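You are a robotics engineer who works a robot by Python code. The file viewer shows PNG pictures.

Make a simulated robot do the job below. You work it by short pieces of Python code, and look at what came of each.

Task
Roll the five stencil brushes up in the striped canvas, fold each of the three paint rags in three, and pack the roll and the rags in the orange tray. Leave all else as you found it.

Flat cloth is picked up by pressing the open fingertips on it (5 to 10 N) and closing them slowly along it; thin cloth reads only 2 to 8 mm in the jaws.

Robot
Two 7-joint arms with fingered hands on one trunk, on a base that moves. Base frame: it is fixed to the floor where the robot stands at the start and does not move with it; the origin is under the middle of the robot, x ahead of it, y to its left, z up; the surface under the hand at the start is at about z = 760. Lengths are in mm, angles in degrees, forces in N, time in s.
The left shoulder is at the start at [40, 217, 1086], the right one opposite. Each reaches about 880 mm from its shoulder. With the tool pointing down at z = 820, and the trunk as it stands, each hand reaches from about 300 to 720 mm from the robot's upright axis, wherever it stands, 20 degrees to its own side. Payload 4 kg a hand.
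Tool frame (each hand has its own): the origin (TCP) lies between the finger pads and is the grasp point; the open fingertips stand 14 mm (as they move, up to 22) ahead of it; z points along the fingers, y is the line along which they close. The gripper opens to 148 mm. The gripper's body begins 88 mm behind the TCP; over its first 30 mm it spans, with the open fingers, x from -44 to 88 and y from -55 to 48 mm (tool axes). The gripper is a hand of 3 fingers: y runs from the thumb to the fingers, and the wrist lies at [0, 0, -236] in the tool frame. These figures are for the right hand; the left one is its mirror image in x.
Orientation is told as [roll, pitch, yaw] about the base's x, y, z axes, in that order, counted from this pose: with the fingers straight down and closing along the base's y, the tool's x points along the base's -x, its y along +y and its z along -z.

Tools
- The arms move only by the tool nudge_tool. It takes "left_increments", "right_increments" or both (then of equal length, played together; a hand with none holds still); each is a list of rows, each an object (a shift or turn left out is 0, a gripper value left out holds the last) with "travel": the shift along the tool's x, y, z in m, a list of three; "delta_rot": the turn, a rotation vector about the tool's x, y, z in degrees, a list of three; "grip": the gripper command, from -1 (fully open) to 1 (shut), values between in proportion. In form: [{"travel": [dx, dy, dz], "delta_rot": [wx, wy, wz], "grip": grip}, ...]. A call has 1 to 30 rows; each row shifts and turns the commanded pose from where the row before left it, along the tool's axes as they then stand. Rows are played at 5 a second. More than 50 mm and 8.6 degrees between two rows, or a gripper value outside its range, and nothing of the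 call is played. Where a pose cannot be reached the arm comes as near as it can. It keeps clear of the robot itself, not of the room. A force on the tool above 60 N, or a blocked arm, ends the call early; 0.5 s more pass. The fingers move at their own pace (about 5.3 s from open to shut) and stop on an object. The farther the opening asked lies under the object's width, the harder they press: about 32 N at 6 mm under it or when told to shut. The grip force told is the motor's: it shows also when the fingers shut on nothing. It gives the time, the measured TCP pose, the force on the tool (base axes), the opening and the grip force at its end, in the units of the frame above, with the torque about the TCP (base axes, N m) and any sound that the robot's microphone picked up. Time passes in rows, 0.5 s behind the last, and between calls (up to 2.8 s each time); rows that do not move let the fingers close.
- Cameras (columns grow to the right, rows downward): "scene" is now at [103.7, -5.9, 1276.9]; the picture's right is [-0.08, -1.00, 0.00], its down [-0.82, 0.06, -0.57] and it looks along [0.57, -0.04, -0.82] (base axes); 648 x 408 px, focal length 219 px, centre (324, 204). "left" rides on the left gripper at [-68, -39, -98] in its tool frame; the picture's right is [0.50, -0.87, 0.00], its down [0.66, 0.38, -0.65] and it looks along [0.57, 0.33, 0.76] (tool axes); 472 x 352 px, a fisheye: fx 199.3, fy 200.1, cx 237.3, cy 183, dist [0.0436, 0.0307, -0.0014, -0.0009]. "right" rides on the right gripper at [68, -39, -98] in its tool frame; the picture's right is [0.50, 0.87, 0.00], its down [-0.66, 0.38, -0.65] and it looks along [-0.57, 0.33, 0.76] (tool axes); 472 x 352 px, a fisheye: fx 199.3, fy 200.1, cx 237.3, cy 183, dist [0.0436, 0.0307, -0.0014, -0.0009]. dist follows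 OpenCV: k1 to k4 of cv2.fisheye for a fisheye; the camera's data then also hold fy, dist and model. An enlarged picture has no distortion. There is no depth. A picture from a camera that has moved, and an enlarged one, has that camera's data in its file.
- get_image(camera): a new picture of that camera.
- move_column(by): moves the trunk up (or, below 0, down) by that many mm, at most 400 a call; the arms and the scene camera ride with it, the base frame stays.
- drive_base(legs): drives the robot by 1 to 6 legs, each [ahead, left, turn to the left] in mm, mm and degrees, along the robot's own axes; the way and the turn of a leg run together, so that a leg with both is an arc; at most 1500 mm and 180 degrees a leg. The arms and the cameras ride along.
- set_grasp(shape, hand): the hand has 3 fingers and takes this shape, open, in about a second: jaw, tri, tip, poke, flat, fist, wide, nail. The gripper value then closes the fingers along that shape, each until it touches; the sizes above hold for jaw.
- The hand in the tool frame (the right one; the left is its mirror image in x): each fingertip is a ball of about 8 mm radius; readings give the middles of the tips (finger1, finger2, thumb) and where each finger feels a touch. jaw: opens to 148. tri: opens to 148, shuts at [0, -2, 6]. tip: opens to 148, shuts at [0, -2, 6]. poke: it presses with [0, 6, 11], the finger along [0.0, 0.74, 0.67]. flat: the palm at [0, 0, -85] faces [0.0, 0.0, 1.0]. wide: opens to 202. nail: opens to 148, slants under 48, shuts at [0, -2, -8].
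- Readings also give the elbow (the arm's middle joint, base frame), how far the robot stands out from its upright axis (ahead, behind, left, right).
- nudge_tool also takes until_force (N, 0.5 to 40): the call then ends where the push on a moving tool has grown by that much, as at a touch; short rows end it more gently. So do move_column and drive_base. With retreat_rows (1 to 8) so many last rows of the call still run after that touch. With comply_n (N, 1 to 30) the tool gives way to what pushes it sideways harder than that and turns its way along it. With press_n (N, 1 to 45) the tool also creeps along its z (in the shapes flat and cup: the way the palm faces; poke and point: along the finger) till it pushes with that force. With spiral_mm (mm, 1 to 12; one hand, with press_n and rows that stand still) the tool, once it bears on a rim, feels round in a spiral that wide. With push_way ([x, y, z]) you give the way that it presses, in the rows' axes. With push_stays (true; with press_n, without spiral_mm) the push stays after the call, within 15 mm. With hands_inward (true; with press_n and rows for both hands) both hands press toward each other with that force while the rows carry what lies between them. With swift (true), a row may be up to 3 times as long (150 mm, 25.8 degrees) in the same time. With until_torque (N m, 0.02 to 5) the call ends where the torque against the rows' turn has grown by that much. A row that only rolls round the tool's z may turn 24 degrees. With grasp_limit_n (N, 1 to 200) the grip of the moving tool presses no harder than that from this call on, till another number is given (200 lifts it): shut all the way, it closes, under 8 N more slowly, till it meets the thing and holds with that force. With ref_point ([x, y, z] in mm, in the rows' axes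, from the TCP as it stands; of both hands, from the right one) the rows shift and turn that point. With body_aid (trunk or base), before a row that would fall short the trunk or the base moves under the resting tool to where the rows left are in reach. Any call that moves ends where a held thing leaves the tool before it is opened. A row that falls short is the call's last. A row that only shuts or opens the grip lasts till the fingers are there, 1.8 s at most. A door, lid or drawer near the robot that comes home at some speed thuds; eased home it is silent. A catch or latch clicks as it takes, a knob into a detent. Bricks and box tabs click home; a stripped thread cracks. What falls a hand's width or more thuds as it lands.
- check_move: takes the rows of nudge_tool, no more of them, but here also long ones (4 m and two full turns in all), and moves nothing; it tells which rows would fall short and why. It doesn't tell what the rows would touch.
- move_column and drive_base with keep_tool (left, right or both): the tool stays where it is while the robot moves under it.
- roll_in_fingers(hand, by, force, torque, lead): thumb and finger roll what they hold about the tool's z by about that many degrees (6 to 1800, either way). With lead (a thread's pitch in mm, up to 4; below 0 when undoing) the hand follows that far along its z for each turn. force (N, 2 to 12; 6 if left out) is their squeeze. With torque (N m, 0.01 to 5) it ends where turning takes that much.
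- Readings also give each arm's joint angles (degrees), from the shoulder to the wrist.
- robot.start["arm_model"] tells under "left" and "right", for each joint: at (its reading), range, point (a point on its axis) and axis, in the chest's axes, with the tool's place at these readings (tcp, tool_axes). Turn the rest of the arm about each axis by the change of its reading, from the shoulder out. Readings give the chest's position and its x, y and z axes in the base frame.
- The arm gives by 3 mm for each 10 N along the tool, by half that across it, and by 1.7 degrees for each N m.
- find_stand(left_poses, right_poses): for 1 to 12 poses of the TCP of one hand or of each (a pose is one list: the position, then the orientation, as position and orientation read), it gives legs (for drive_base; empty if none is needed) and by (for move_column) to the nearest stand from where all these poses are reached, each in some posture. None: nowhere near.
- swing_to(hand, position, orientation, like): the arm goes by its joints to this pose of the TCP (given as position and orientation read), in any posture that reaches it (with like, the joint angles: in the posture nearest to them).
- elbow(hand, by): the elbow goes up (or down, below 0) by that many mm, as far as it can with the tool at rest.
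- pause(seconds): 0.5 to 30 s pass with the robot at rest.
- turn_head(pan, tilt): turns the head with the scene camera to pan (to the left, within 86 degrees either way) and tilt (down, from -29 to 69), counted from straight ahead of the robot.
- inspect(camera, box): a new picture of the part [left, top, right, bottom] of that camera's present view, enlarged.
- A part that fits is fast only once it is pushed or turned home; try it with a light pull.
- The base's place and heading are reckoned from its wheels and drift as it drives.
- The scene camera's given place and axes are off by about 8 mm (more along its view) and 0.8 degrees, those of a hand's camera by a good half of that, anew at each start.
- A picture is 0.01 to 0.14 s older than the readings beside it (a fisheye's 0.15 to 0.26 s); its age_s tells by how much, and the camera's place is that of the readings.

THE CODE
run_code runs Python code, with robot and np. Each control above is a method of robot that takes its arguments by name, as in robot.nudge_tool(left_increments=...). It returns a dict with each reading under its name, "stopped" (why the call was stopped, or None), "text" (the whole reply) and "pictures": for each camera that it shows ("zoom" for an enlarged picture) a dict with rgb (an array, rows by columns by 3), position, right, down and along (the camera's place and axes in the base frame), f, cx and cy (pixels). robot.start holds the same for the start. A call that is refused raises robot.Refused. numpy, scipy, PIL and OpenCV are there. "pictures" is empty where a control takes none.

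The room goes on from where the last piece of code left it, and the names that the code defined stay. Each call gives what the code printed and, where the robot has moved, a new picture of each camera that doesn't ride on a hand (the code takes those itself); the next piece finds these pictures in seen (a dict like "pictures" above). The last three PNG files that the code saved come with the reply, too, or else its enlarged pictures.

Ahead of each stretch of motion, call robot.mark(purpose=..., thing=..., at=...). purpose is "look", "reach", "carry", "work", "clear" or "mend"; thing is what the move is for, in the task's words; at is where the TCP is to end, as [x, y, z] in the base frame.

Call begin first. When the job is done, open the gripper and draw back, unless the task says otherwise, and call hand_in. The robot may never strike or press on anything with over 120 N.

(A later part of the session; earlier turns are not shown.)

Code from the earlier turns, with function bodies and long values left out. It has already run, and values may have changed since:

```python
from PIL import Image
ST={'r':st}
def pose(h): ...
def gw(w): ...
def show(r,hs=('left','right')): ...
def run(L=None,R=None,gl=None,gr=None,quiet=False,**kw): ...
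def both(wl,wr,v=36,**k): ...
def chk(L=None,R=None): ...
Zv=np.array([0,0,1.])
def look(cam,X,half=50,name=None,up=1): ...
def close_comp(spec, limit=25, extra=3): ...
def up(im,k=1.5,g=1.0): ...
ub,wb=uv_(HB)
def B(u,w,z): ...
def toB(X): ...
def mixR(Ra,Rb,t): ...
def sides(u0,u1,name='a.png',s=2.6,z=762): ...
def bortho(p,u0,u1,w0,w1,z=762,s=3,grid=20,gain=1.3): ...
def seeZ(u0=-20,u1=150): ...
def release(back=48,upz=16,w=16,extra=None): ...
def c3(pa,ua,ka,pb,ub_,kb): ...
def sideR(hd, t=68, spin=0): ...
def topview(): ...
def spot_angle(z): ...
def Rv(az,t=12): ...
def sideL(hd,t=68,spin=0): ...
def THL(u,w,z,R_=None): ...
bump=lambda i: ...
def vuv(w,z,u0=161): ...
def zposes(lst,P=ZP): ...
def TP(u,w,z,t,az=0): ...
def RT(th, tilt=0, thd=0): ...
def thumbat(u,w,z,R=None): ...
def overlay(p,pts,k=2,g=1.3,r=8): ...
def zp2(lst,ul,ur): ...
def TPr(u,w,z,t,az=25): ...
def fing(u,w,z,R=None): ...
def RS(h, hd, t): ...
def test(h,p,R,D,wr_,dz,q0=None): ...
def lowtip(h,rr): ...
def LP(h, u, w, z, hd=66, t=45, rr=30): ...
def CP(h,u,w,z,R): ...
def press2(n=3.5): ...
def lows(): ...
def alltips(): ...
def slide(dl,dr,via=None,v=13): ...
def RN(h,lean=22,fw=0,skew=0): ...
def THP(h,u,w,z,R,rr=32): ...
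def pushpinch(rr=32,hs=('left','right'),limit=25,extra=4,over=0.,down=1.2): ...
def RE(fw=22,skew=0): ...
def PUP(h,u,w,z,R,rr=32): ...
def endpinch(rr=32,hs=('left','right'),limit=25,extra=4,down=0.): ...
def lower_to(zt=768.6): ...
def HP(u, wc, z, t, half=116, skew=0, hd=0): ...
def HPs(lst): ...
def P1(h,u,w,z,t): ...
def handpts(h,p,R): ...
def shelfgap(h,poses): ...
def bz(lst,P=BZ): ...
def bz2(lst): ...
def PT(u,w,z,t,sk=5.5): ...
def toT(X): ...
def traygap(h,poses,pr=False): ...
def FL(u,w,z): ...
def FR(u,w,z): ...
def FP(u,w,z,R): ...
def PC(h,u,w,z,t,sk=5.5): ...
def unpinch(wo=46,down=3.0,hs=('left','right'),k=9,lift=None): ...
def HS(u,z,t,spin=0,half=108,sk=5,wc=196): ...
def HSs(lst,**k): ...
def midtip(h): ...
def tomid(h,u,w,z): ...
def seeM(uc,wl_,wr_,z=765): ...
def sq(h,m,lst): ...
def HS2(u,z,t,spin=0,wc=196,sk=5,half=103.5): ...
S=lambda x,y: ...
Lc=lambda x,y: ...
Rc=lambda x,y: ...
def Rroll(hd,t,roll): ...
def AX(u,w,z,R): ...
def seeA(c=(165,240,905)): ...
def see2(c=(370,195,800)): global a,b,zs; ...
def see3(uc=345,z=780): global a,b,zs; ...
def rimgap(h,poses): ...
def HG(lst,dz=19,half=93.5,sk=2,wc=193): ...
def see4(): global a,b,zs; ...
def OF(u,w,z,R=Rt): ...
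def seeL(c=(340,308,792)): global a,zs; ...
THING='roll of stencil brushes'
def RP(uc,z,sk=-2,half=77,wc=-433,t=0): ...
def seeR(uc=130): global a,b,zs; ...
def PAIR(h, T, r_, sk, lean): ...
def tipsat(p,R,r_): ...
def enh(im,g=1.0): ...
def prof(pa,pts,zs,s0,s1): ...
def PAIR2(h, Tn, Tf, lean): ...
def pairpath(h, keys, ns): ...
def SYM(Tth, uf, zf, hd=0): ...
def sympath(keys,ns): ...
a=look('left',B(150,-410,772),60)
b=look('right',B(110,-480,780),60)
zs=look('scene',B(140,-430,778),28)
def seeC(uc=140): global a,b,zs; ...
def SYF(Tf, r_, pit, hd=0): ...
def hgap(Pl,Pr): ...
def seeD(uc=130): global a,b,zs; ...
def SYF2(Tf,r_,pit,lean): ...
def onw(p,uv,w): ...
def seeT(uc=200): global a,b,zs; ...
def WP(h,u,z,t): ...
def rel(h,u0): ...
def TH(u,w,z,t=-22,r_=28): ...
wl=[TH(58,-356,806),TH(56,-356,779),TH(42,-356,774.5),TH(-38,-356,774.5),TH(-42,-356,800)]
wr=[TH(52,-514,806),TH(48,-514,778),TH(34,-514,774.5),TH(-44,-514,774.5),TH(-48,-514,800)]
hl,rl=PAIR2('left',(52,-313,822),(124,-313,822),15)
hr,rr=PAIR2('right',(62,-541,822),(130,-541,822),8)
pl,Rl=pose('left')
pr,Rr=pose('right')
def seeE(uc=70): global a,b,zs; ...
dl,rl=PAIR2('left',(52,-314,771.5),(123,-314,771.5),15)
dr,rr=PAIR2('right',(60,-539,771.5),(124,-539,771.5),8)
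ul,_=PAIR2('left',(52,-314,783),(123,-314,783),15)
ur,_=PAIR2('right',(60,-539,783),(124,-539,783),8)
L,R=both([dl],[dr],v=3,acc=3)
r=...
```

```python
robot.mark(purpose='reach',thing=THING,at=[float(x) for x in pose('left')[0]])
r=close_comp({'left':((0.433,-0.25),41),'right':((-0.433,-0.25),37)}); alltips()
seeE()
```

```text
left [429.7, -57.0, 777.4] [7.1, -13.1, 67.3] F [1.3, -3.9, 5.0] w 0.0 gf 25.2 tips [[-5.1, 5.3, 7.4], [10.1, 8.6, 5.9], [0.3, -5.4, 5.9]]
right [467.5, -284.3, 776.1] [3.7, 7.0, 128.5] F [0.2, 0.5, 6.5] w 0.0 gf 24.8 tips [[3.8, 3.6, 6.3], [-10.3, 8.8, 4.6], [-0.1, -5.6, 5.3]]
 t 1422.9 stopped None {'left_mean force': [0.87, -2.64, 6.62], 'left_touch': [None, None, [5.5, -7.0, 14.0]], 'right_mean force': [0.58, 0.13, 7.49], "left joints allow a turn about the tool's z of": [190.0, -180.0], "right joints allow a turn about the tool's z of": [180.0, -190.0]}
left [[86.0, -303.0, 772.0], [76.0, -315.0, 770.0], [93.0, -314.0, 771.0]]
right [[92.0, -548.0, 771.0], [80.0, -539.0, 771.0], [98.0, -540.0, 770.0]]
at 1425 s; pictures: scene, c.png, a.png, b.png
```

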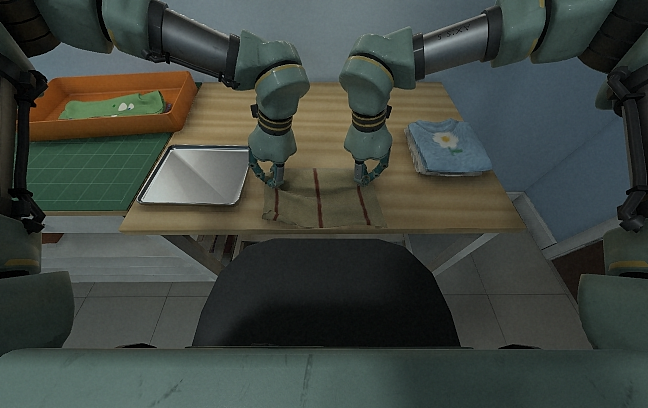

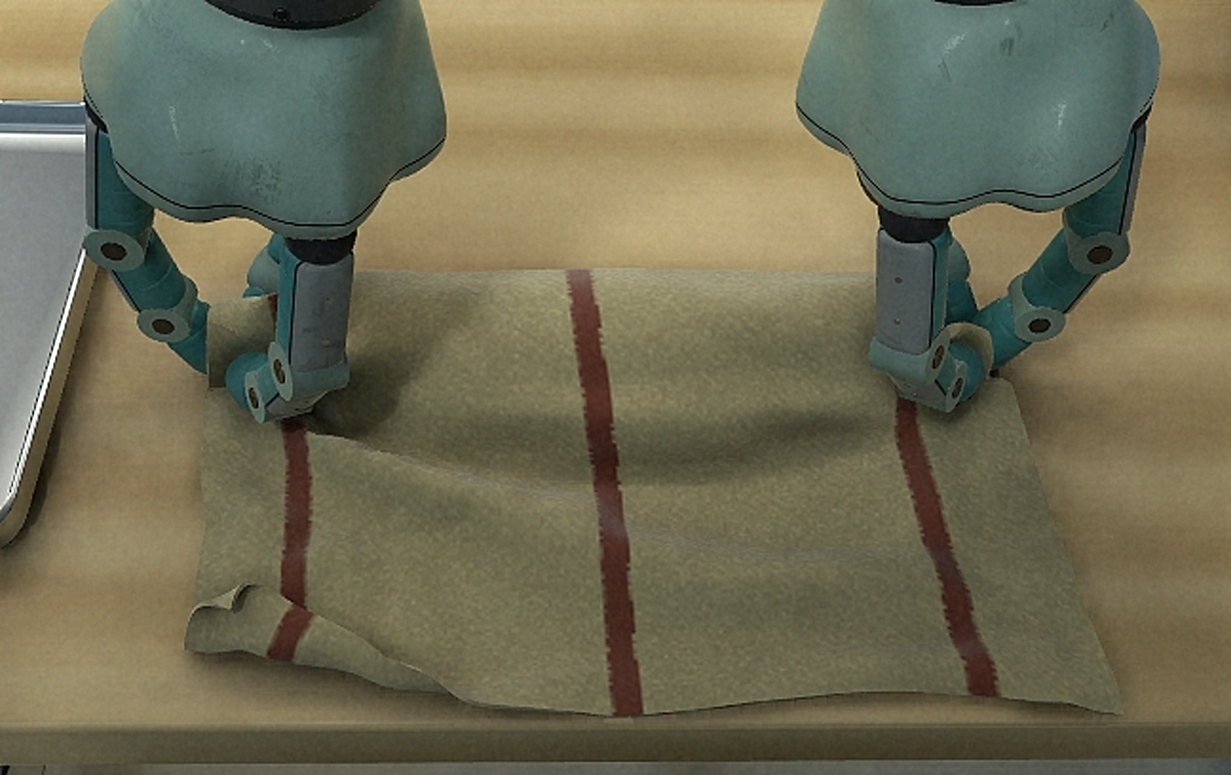

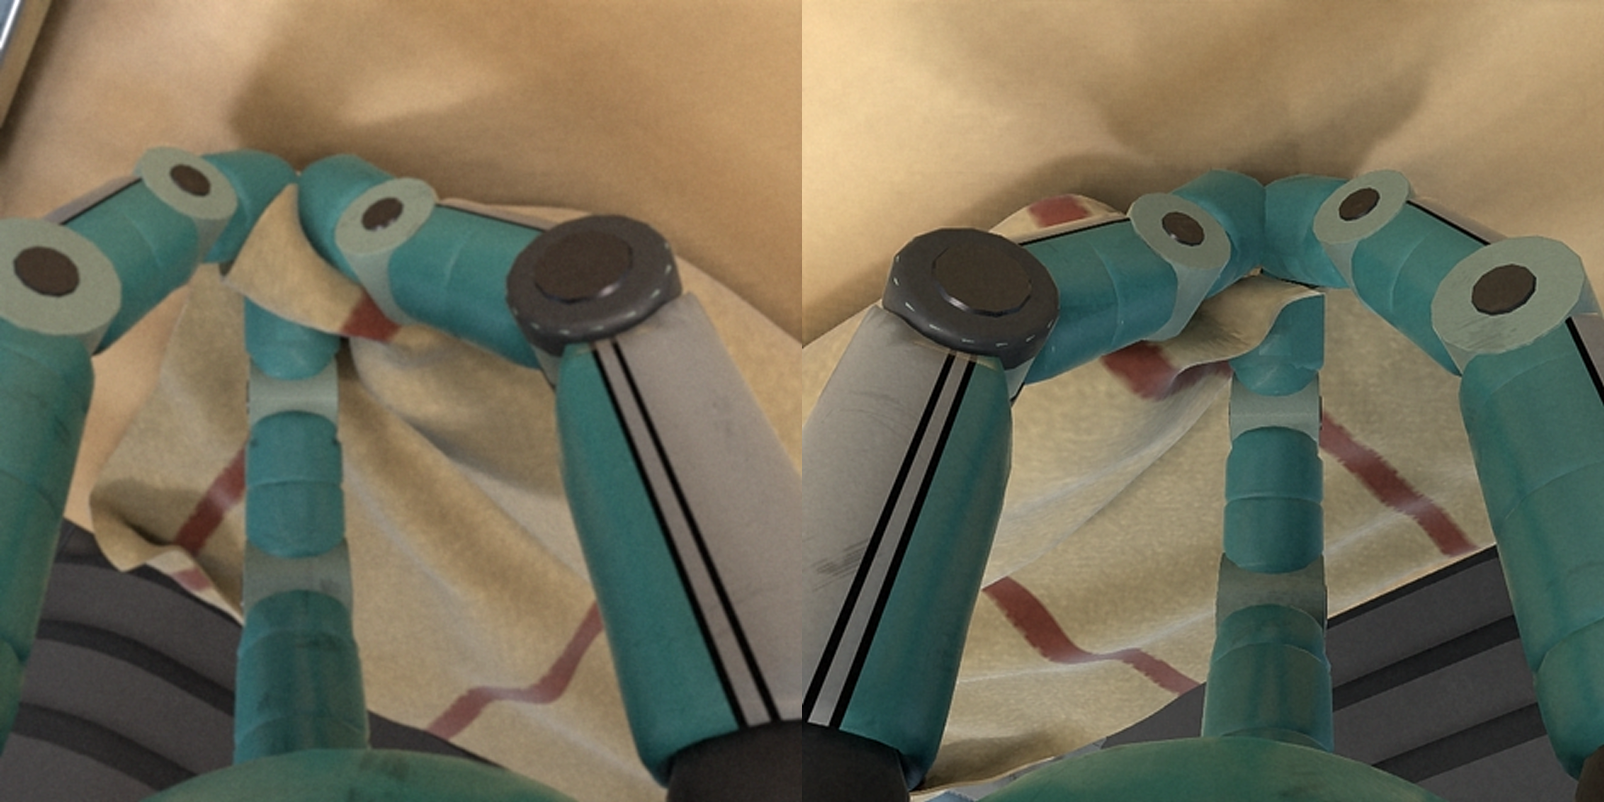

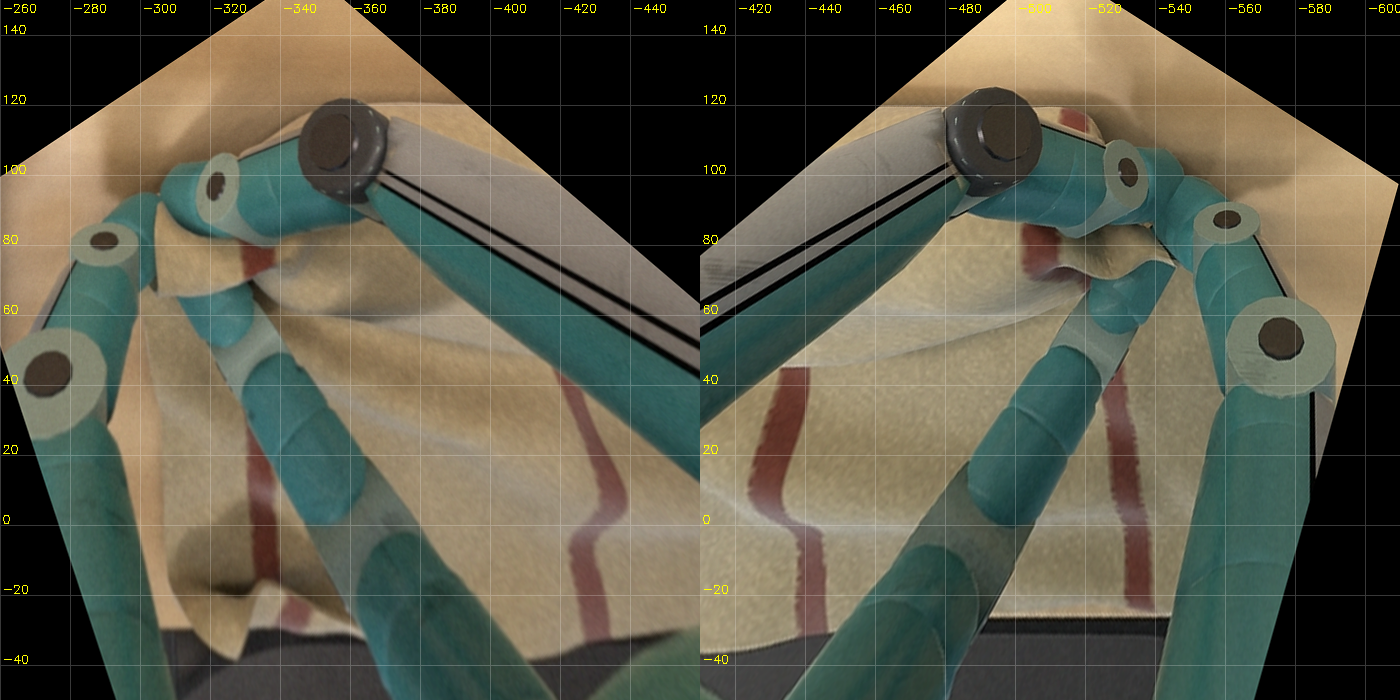

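```python
pl,Rl=pose('left'); pr,Rr=pose('right')
L,R=both([(pl+Zv*38-wb*2,Rl)],[(pr+Zv*38+wb*2,Rr)],v=5,acc=2.5)
robot.mark(purpose='carry',thing=THING,at=[float(x) for x in L[-1][0]])
r=run(L+[L[-1]]*2,R+[R[-1]]*2); alltips()
seeE()
```

```text
left [429.9, -57.9, 813.5] [7.3, -13.1, 67.3] F [0.6, -2.8, -1.3] w 0.0 gf 11.3 tips [[-6.3, 5.4, 7.5], [11.6, 8.1, 5.3], [-0.2, -5.8, 6.7]]
right [467.4, -283.3, 810.7] [3.9, 7.1, 128.5] F [0.9, -0.4, -2.0] w 0.0 gf 11.3 tips [[4.3, 3.9, 5.7], [-9.9, 9.3, 5.1], [0.3, -6.4, 7.0]]
 t 1427.7 stopped None {'left_mean force': [0.82, -2.63, -1.29], 'right_mean force': [0.57, -0.46, -1.71], "left joints allow a turn about the tool's z of": [190.0, -190.0], "right joints allow a turn about the tool's z of": [190.0, -190.0]}
left [[87.0, -303.0, 808.0], [76.0, -317.0, 807.0], [94.0, -314.0, 806.0]]
right [[92.0, -548.0, 806.0], [80.0, -538.0, 805.0], [98.0, -540.0, 803.0]]
at 1429 s; pictures: scene, c.png, a.png, b.png
```

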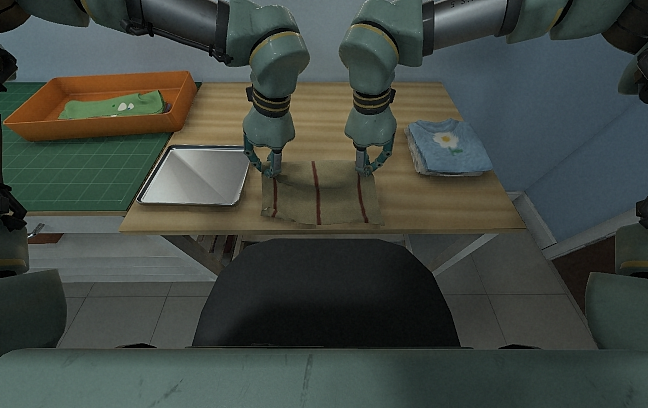

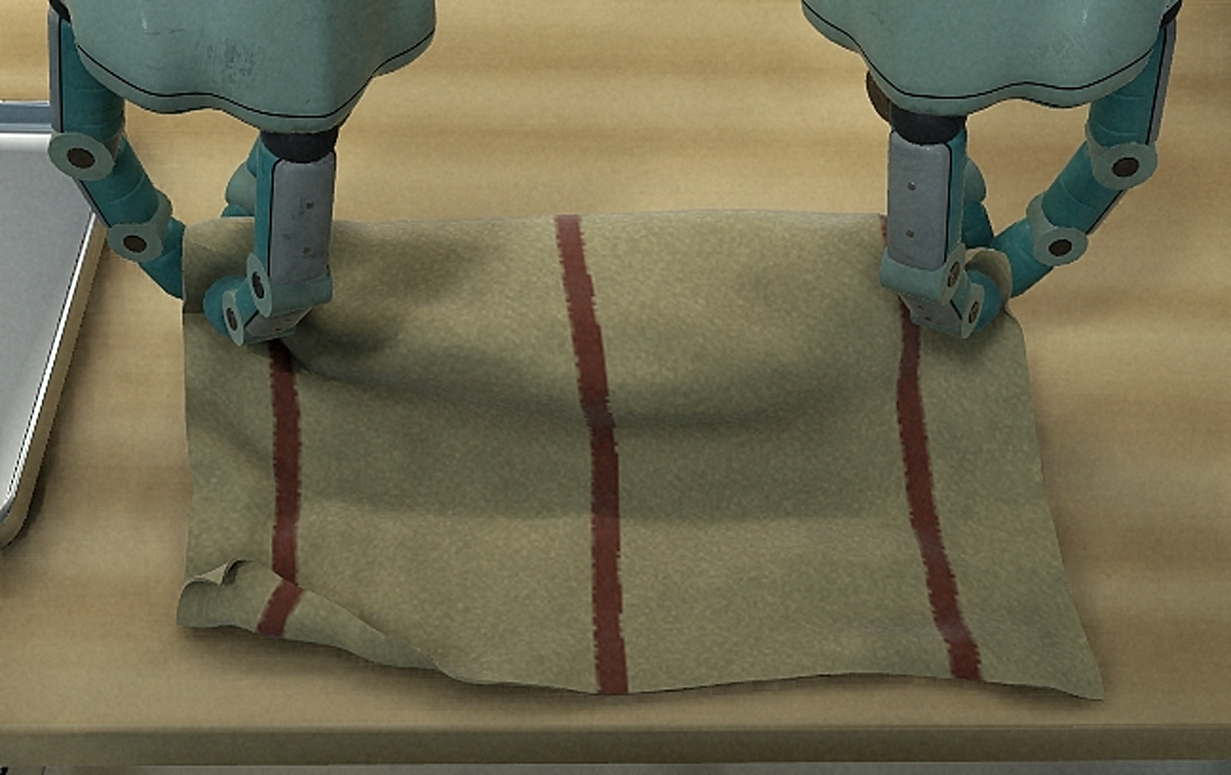

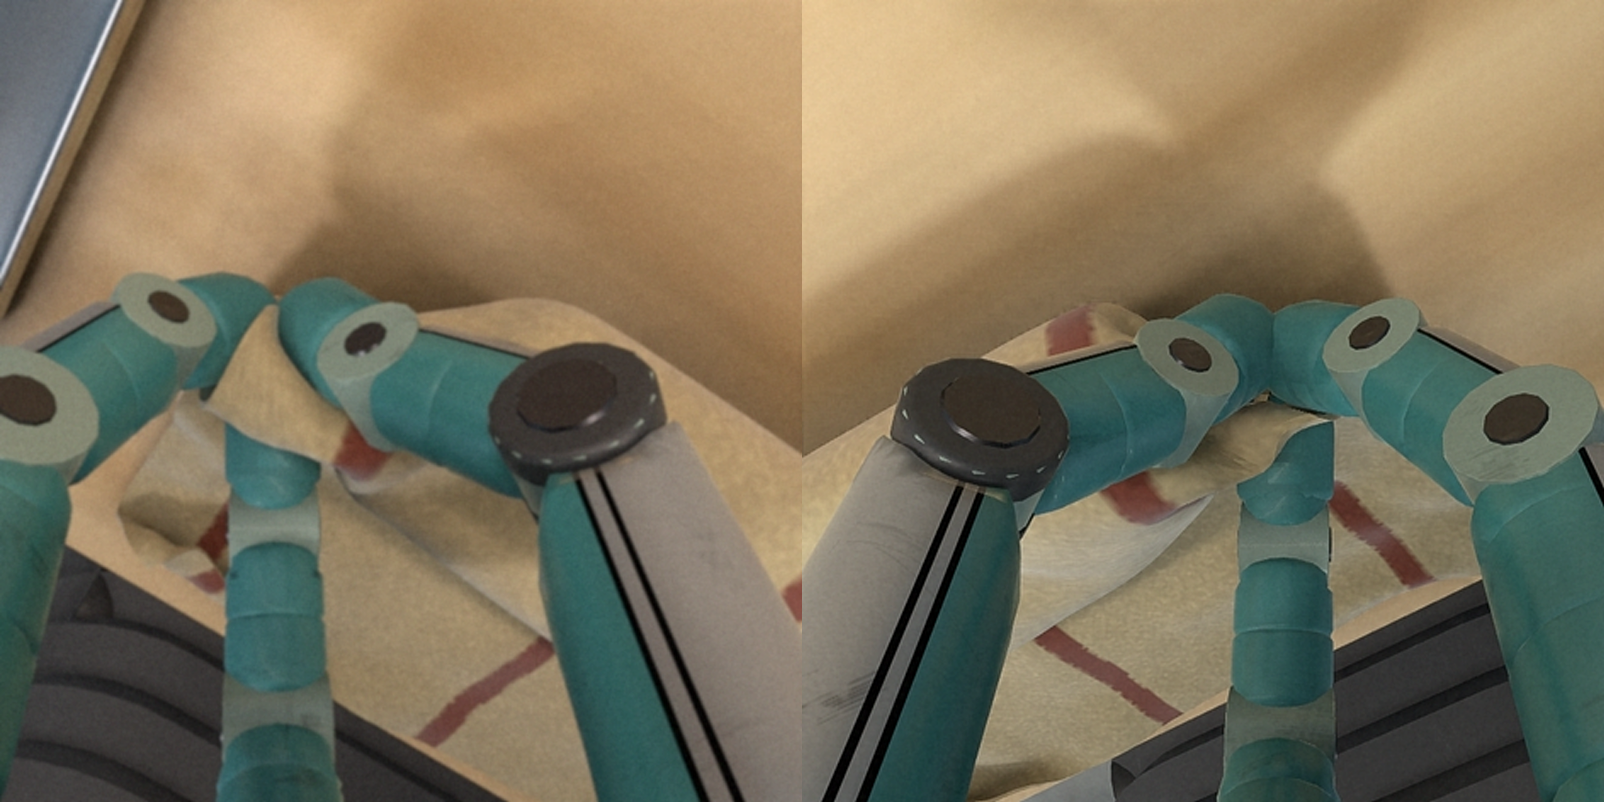

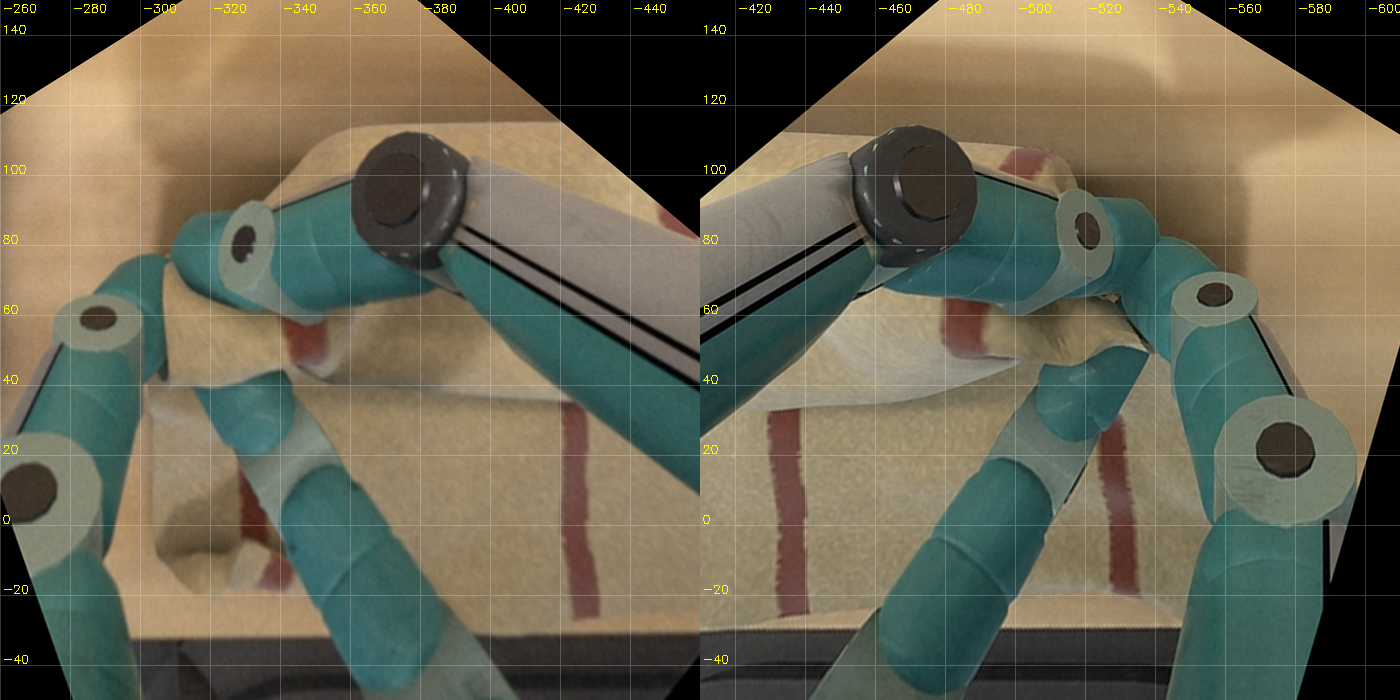

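```python
pl,Rl=pose('left'); pr,Rr=pose('right'); G1=(pl.copy(),Rl.copy(),pr.copy(),Rr.copy())
def G(du,dz): return (G1[0]+ub*du+Zv*dz,G1[1]),(G1[2]+ub*du+Zv*(dz+2),G1[3])
ks=[G(45,55),G(125,90)]
L,R=both([k[0] for k in ks],[k[1] for k in ks],v=13,acc=4,rad=30); print(len(L),shelfgap('left',L)); c=chk(L,R)
robot.mark(purpose='work',thing=THING,at=[float(x) for x in L[-1][0]])
r=run(L+[L[-1]]*2,R+[R[-1]]*2); alltips()
zs=look('scene',B(200,-433,830),52); Image.fromarray(up(zs['rgb'],1.9,1.45)).save('c.png')
a=look('left',B(200,-380,850),130); b=look('right',B(200,-480,850),130)
Image.fromarray(np.hstack([up(a['rgb'],1.7,1.3),up(b['rgb'],1.7,1.3)])).save('a.png')
```

```text
16 24
every row is in reach
left fingertips at the last pose, as now bent (base frame): [[552.0, -30.0, 897.0], [542.0, -45.0, 896.0], [559.0, -40.0, 895.0]]
right fingertips at the last pose, as now bent (base frame): [[590.0, -271.0, 898.0], [578.0, -263.0, 897.0], [596.0, -262.0, 896.0]]
left [554.7, -40.4, 902.6] [7.3, -13.1, 67.3] F [0.0, -2.3, -1.6] w 0.0 gf 11.4 tips [[-6.3, 5.4, 7.5], [11.6, 8.1, 5.3], [-0.2, -5.8, 6.7]]
right [591.8, -264.6, 902.7] [3.9, 7.2, 128.6] F [-0.1, -0.2, -1.1] w 0.0 gf 11.2 tips [[4.3, 3.9, 5.7], [-9.9, 9.3, 5.1], [0.3, -6.4, 7.0]]
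 t 1433.0 stopped None {'left_mean force': [-0.05, -2.54, -1.23], 'right_mean force': [-0.17, -0.06, -0.93], "left joints allow a turn about the tool's z of": [150.0, -190.0], "right joints allow a turn about the tool's z of": [190.0, -150.0]}
left [[213.0, -304.0, 897.0], [202.0, -318.0, 896.0], [220.0, -315.0, 895.0]]
right [[217.0, -547.0, 898.0], [206.0, -538.0, 897.0], [224.0, -539.0, 895.0]]
at 1436 s; pictures: scene, c.png, a.png
```

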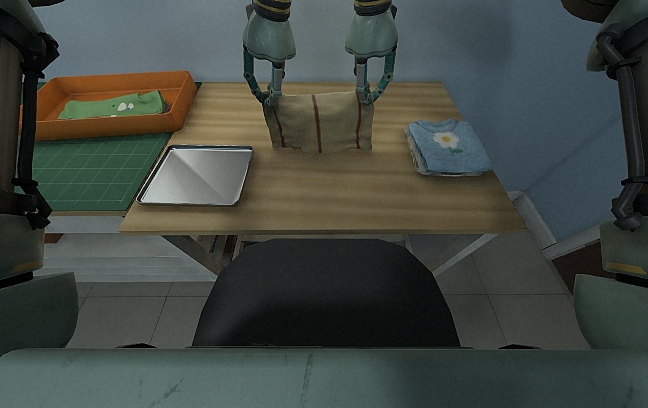

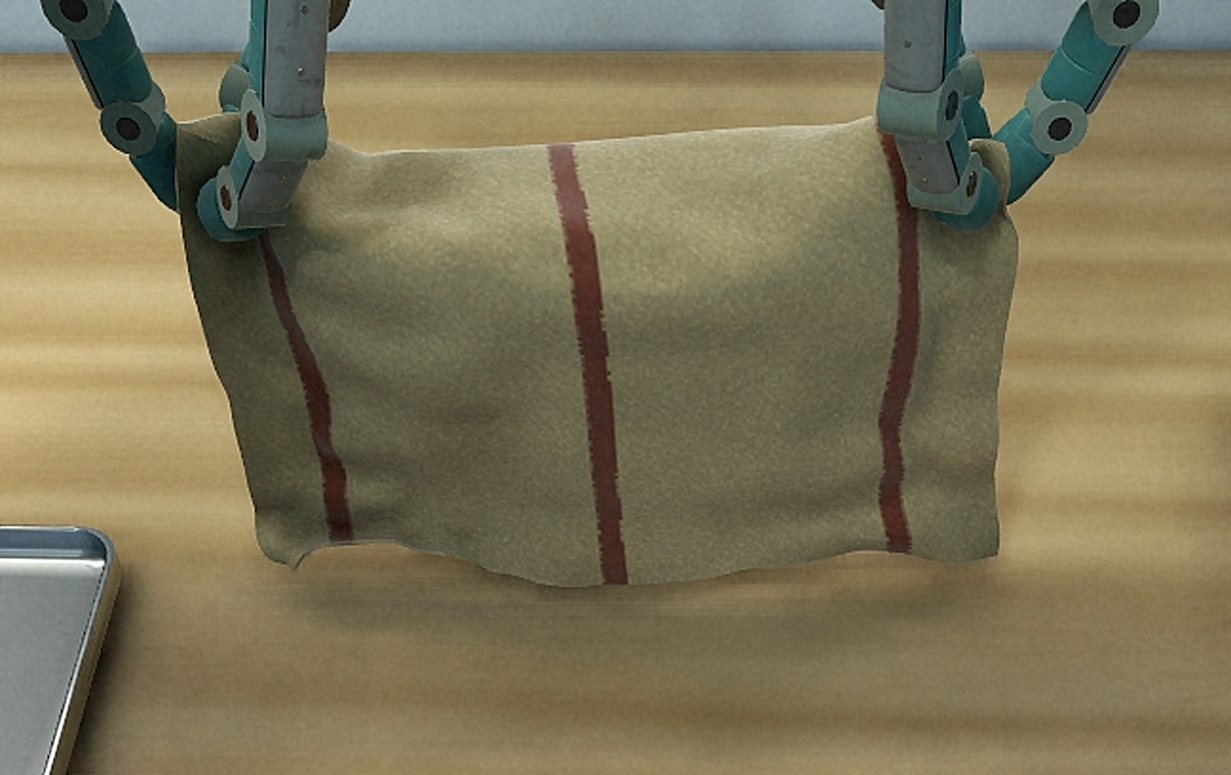

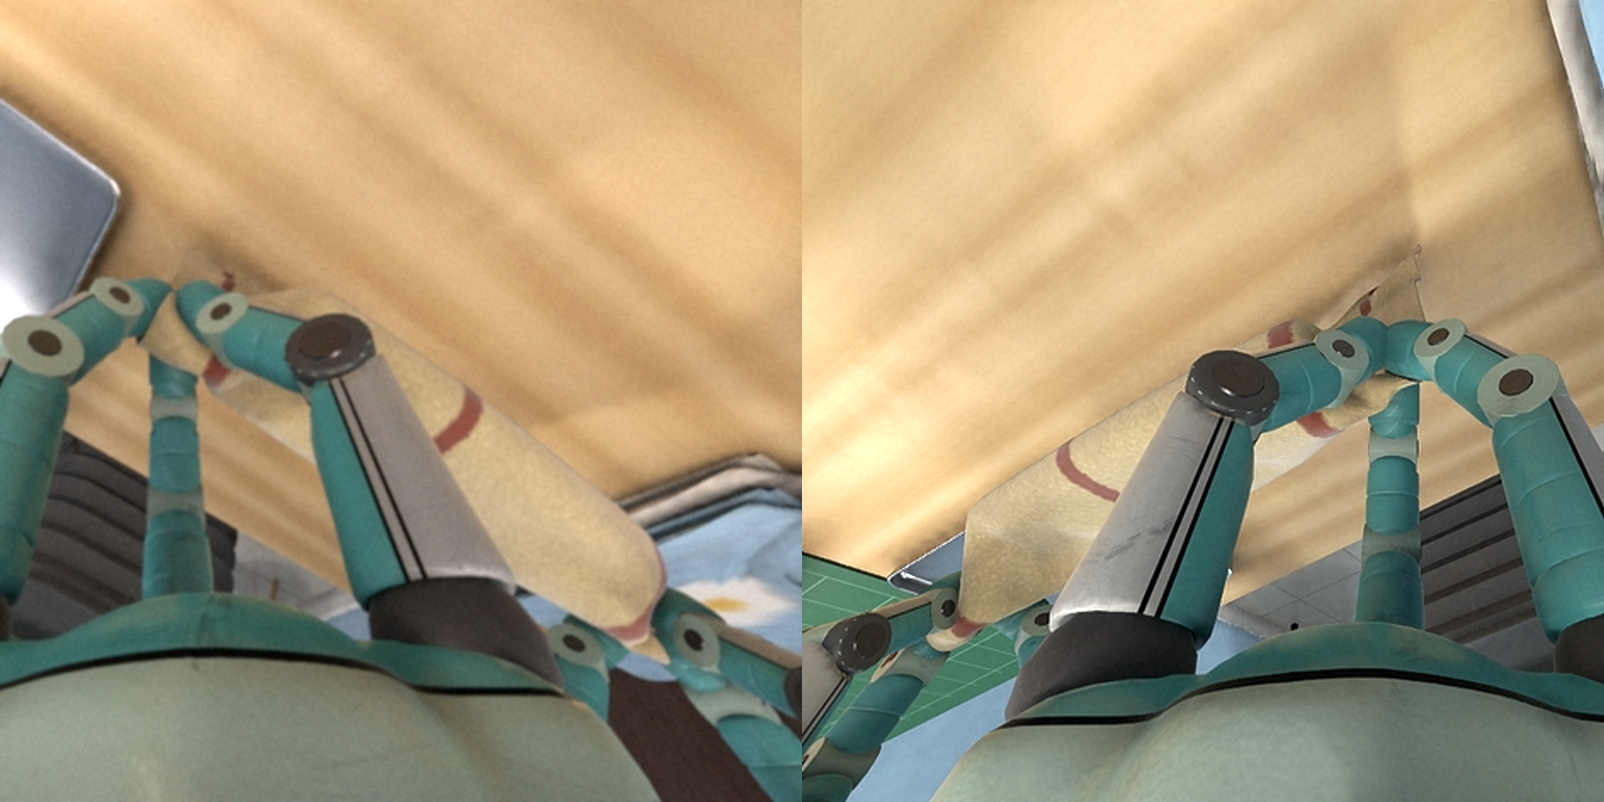

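```python
ks=[G(100,68),G(42,14),G(4,-18),G(-4,-31)]
L,R=both([k[0] for k in ks],[k[1] for k in ks],v=11,acc=4,rad=20); print(len(L),toB(L[-1][0]),toB(R[-1][0])); c=chk(L,R)
robot.mark(purpose='work',thing=THING,at=[float(x) for x in L[-1][0]])
r=run(L,R); alltips()
seeE(110)
```

```text
19 [  84.37546523 -313.05238722  782.5       ] [  88.74543051 -541.50875812  781.7       ]
every row is in reach
left fingertips at the last pose, as now bent (base frame): [[423.0, -48.0, 778.0], [413.0, -63.0, 776.0], [430.0, -58.0, 776.0]]
right fingertips at the last pose, as now bent (base frame): [[462.0, -290.0, 777.0], [450.0, -282.0, 775.0], [468.0, -281.0, 775.0]]
left [425.2, -58.3, 783.5] [7.3, -13.1, 67.3] F [1.3, -2.1, 0.3] w 0.0 gf 11.4 tips [[-6.3, 5.4, 7.5], [11.6, 8.1, 5.3], [-0.2, -5.8, 6.7]]
right [462.8, -283.8, 782.3] [3.9, 7.2, 128.5] F [-0.8, -0.2, 0.3] w 0.0 gf 11.7 tips [[3.8, 3.6, 6.5], [-9.9, 9.3, 5.1], [0.3, -6.4, 7.0]]
 t 1440.1 stopped None {"left joints allow a turn about the tool's z of": [190.0, -180.0], "right joints allow a turn about the tool's z of": [180.0, -190.0]}
left [[82.0, -303.0, 778.0], [71.0, -317.0, 777.0], [89.0, -314.0, 776.0]]
right [[87.0, -547.0, 777.0], [75.0, -538.0, 777.0], [94.0, -539.0, 775.0]]
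at 1440 s; pictures: scene, c.png, a.png, b.png
```

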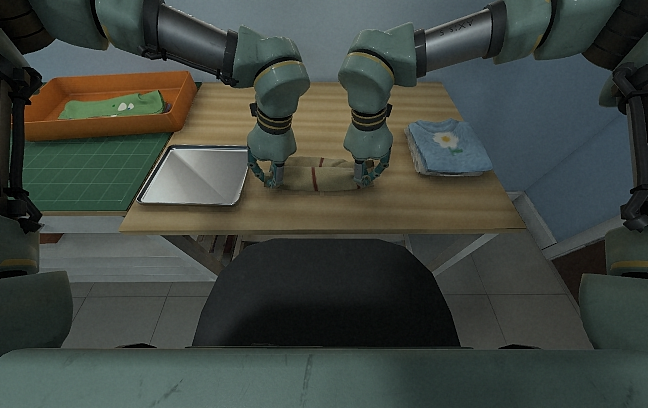

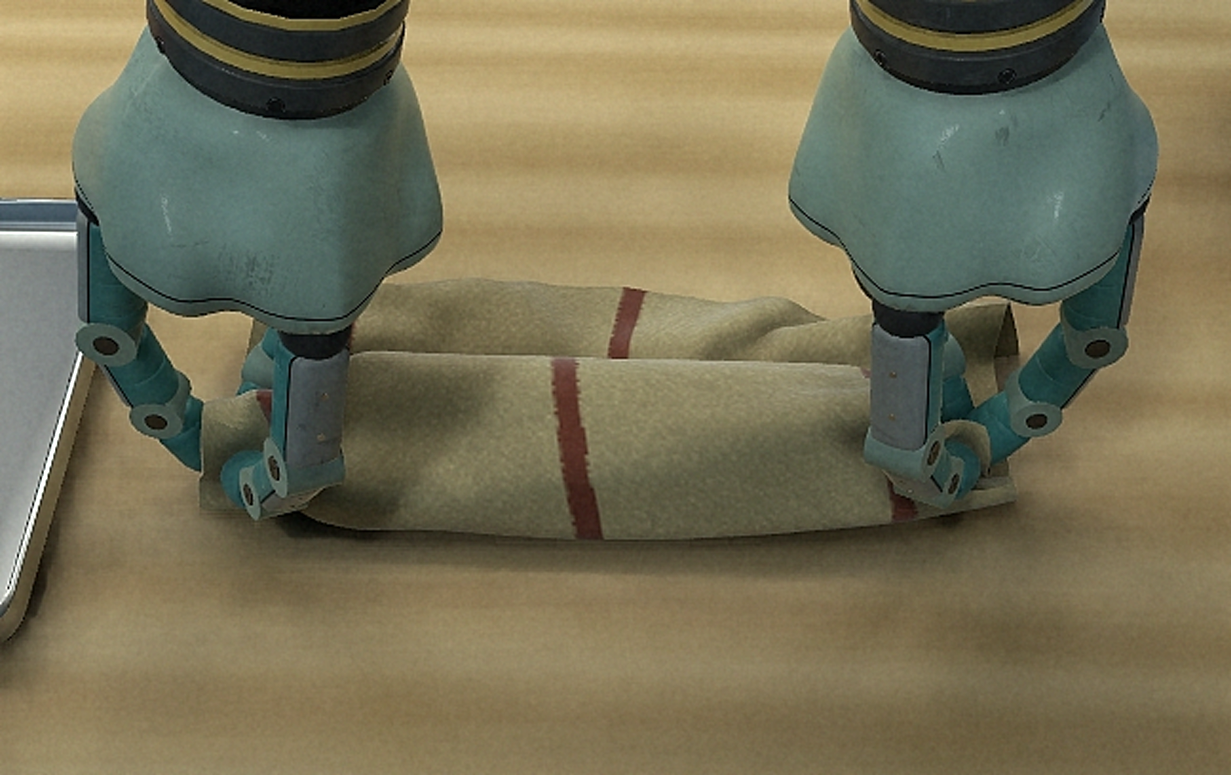

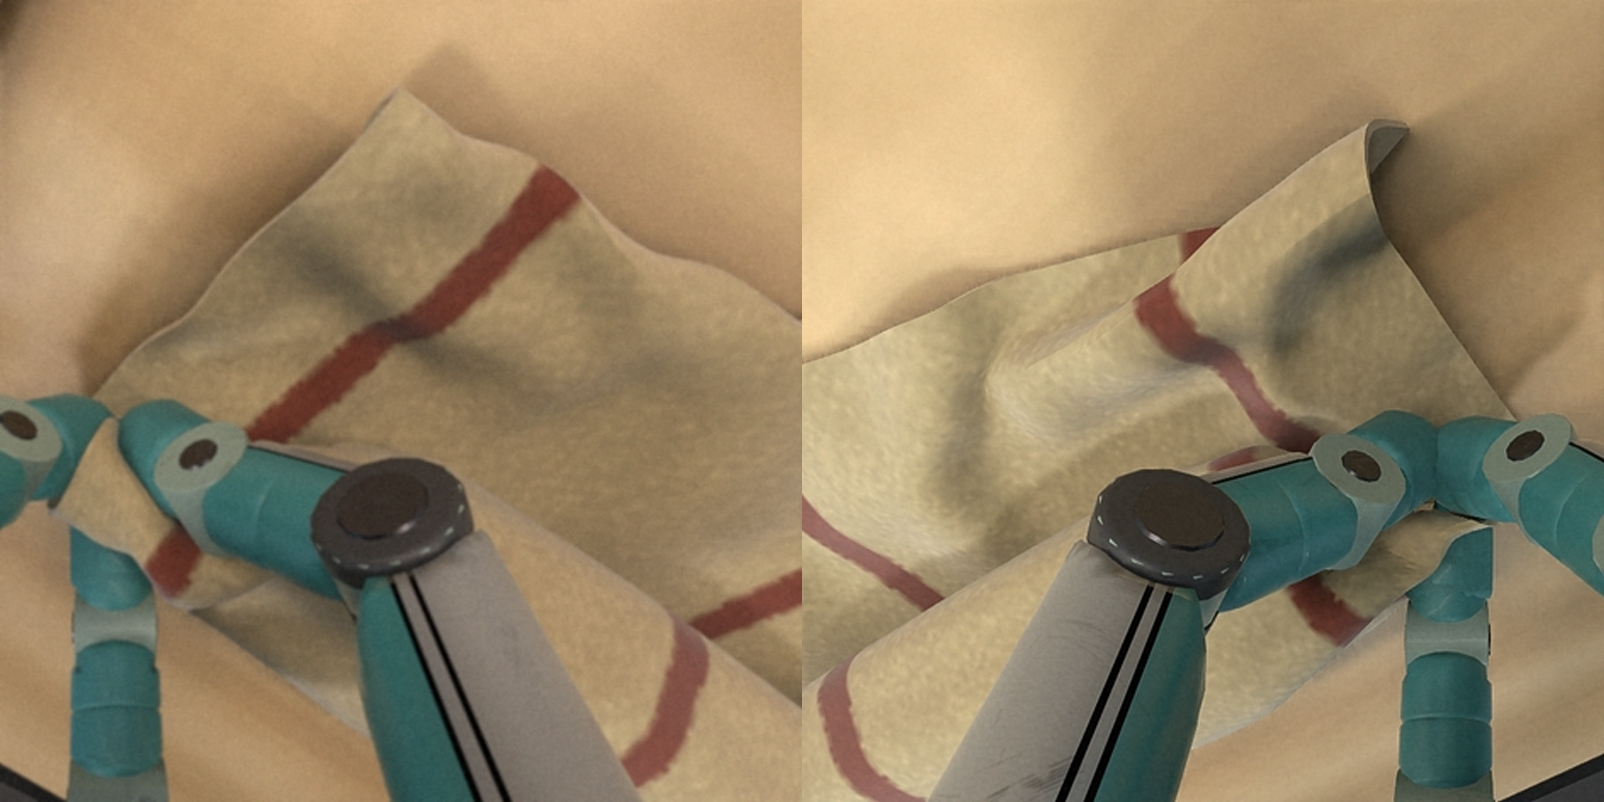

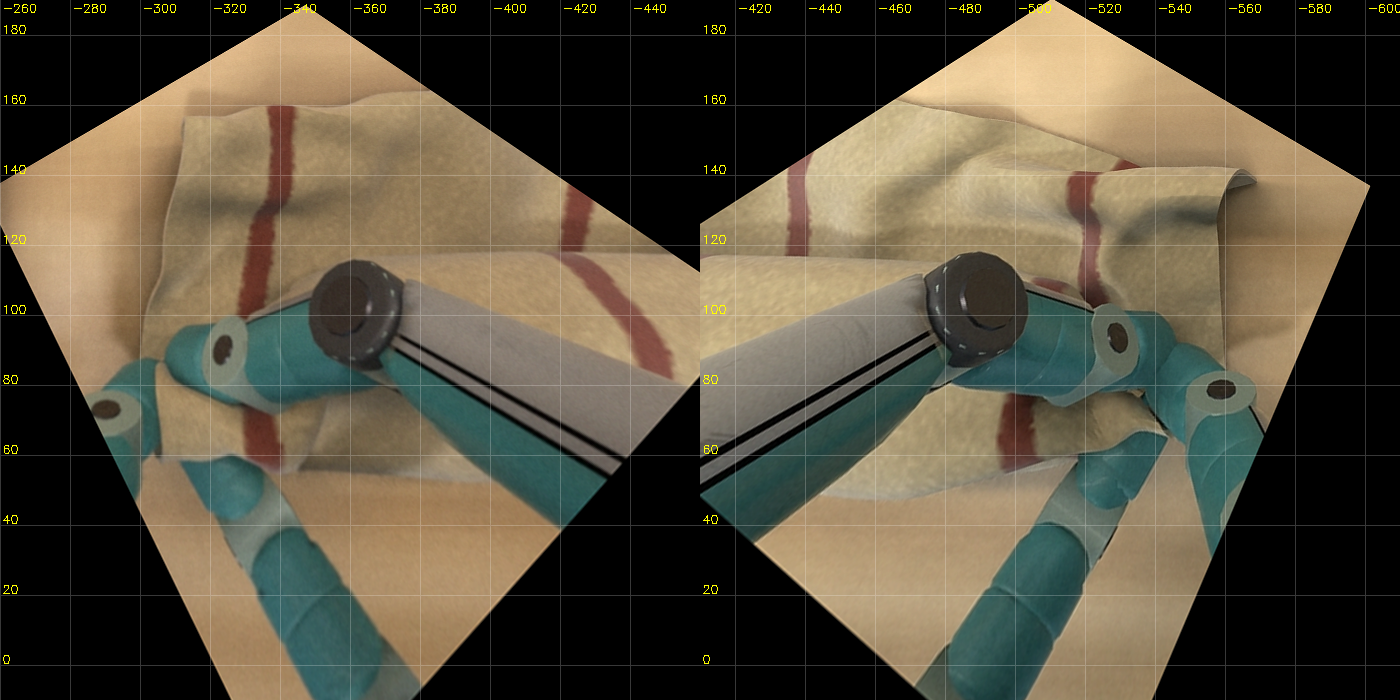

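```python
KL=[((73,-315,777),(88,-315,777),15),((71,-315,777),(92,-315,777),15),((60,-316,779),(112,-316,782),15),((46,-317,782),(148,-319,786),15),((46,-317,782),(148,-319,786),15)]
KR=[((77,-539,776),(92,-539,776),8),((75,-539,776),(96,-539,776),8),((64,-540,779),(114,-540,783),8),((50,-541,782),(142,-543,789),8),((50,-541,782),(142,-543,789),8)]
L,gl=pairpath('left',KL,[2,7,11,1]); R,gr=pairpath('right',KR,[2,7,11,1])
print(np.round(L[0][0]-pose('left')[0],1),np.round(R[0][0]-pose('right')[0],1)); chk(L,R)
robot.mark(purpose='reach',thing=THING,at=[float(x) for x in L[-1][0]])
r=run(L,R,gl,gr); alltips()
seeE(110)
```

```text
[-2.8  0.8  0.6] [-2.8 -2.4  0.4]
every row is in reach
left fingertips at the last pose, as now bent (base frame): [[433.0, -24.0, 792.0], [423.0, -39.0, 789.0], [440.0, -35.0, 790.0]]
right fingertips at the last pose, as now bent (base frame): [[473.0, -315.0, 788.0], [461.0, -307.0, 787.0], [479.0, -306.0, 788.0]]
left [434.8, -34.5, 797.2] [5.5, -14.1, 66.7] F [0.3, -2.1, -0.5] w 99.6 gf 0.1 tips [[-50.7, 28.8, 5.8], [50.9, 29.5, 5.4], [0.4, -57.6, 6.1]]
right [473.5, -309.6, 794.4] [0.2, 8.7, 126.6] F [-0.2, -0.6, -0.5] w 89.2 gf 0.0 tips [[46.5, 26.7, 5.3], [-45.5, 26.2, 6.7], [0.1, -52.6, 5.8]]
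 t 1444.7 stopped None {"left joints allow a turn about the tool's z of": [190.0, -190.0], "right joints allow a turn about the tool's z of": [180.0, -200.0]}
left [[98.0, -233.0, 807.0], [46.0, -316.0, 782.0], [146.0, -318.0, 786.0]]
right [[94.0, -622.0, 796.0], [51.0, -542.0, 781.0], [142.0, -544.0, 789.0]]
at 1445 s; pictures: scene, c.png, a.png, b.png
```

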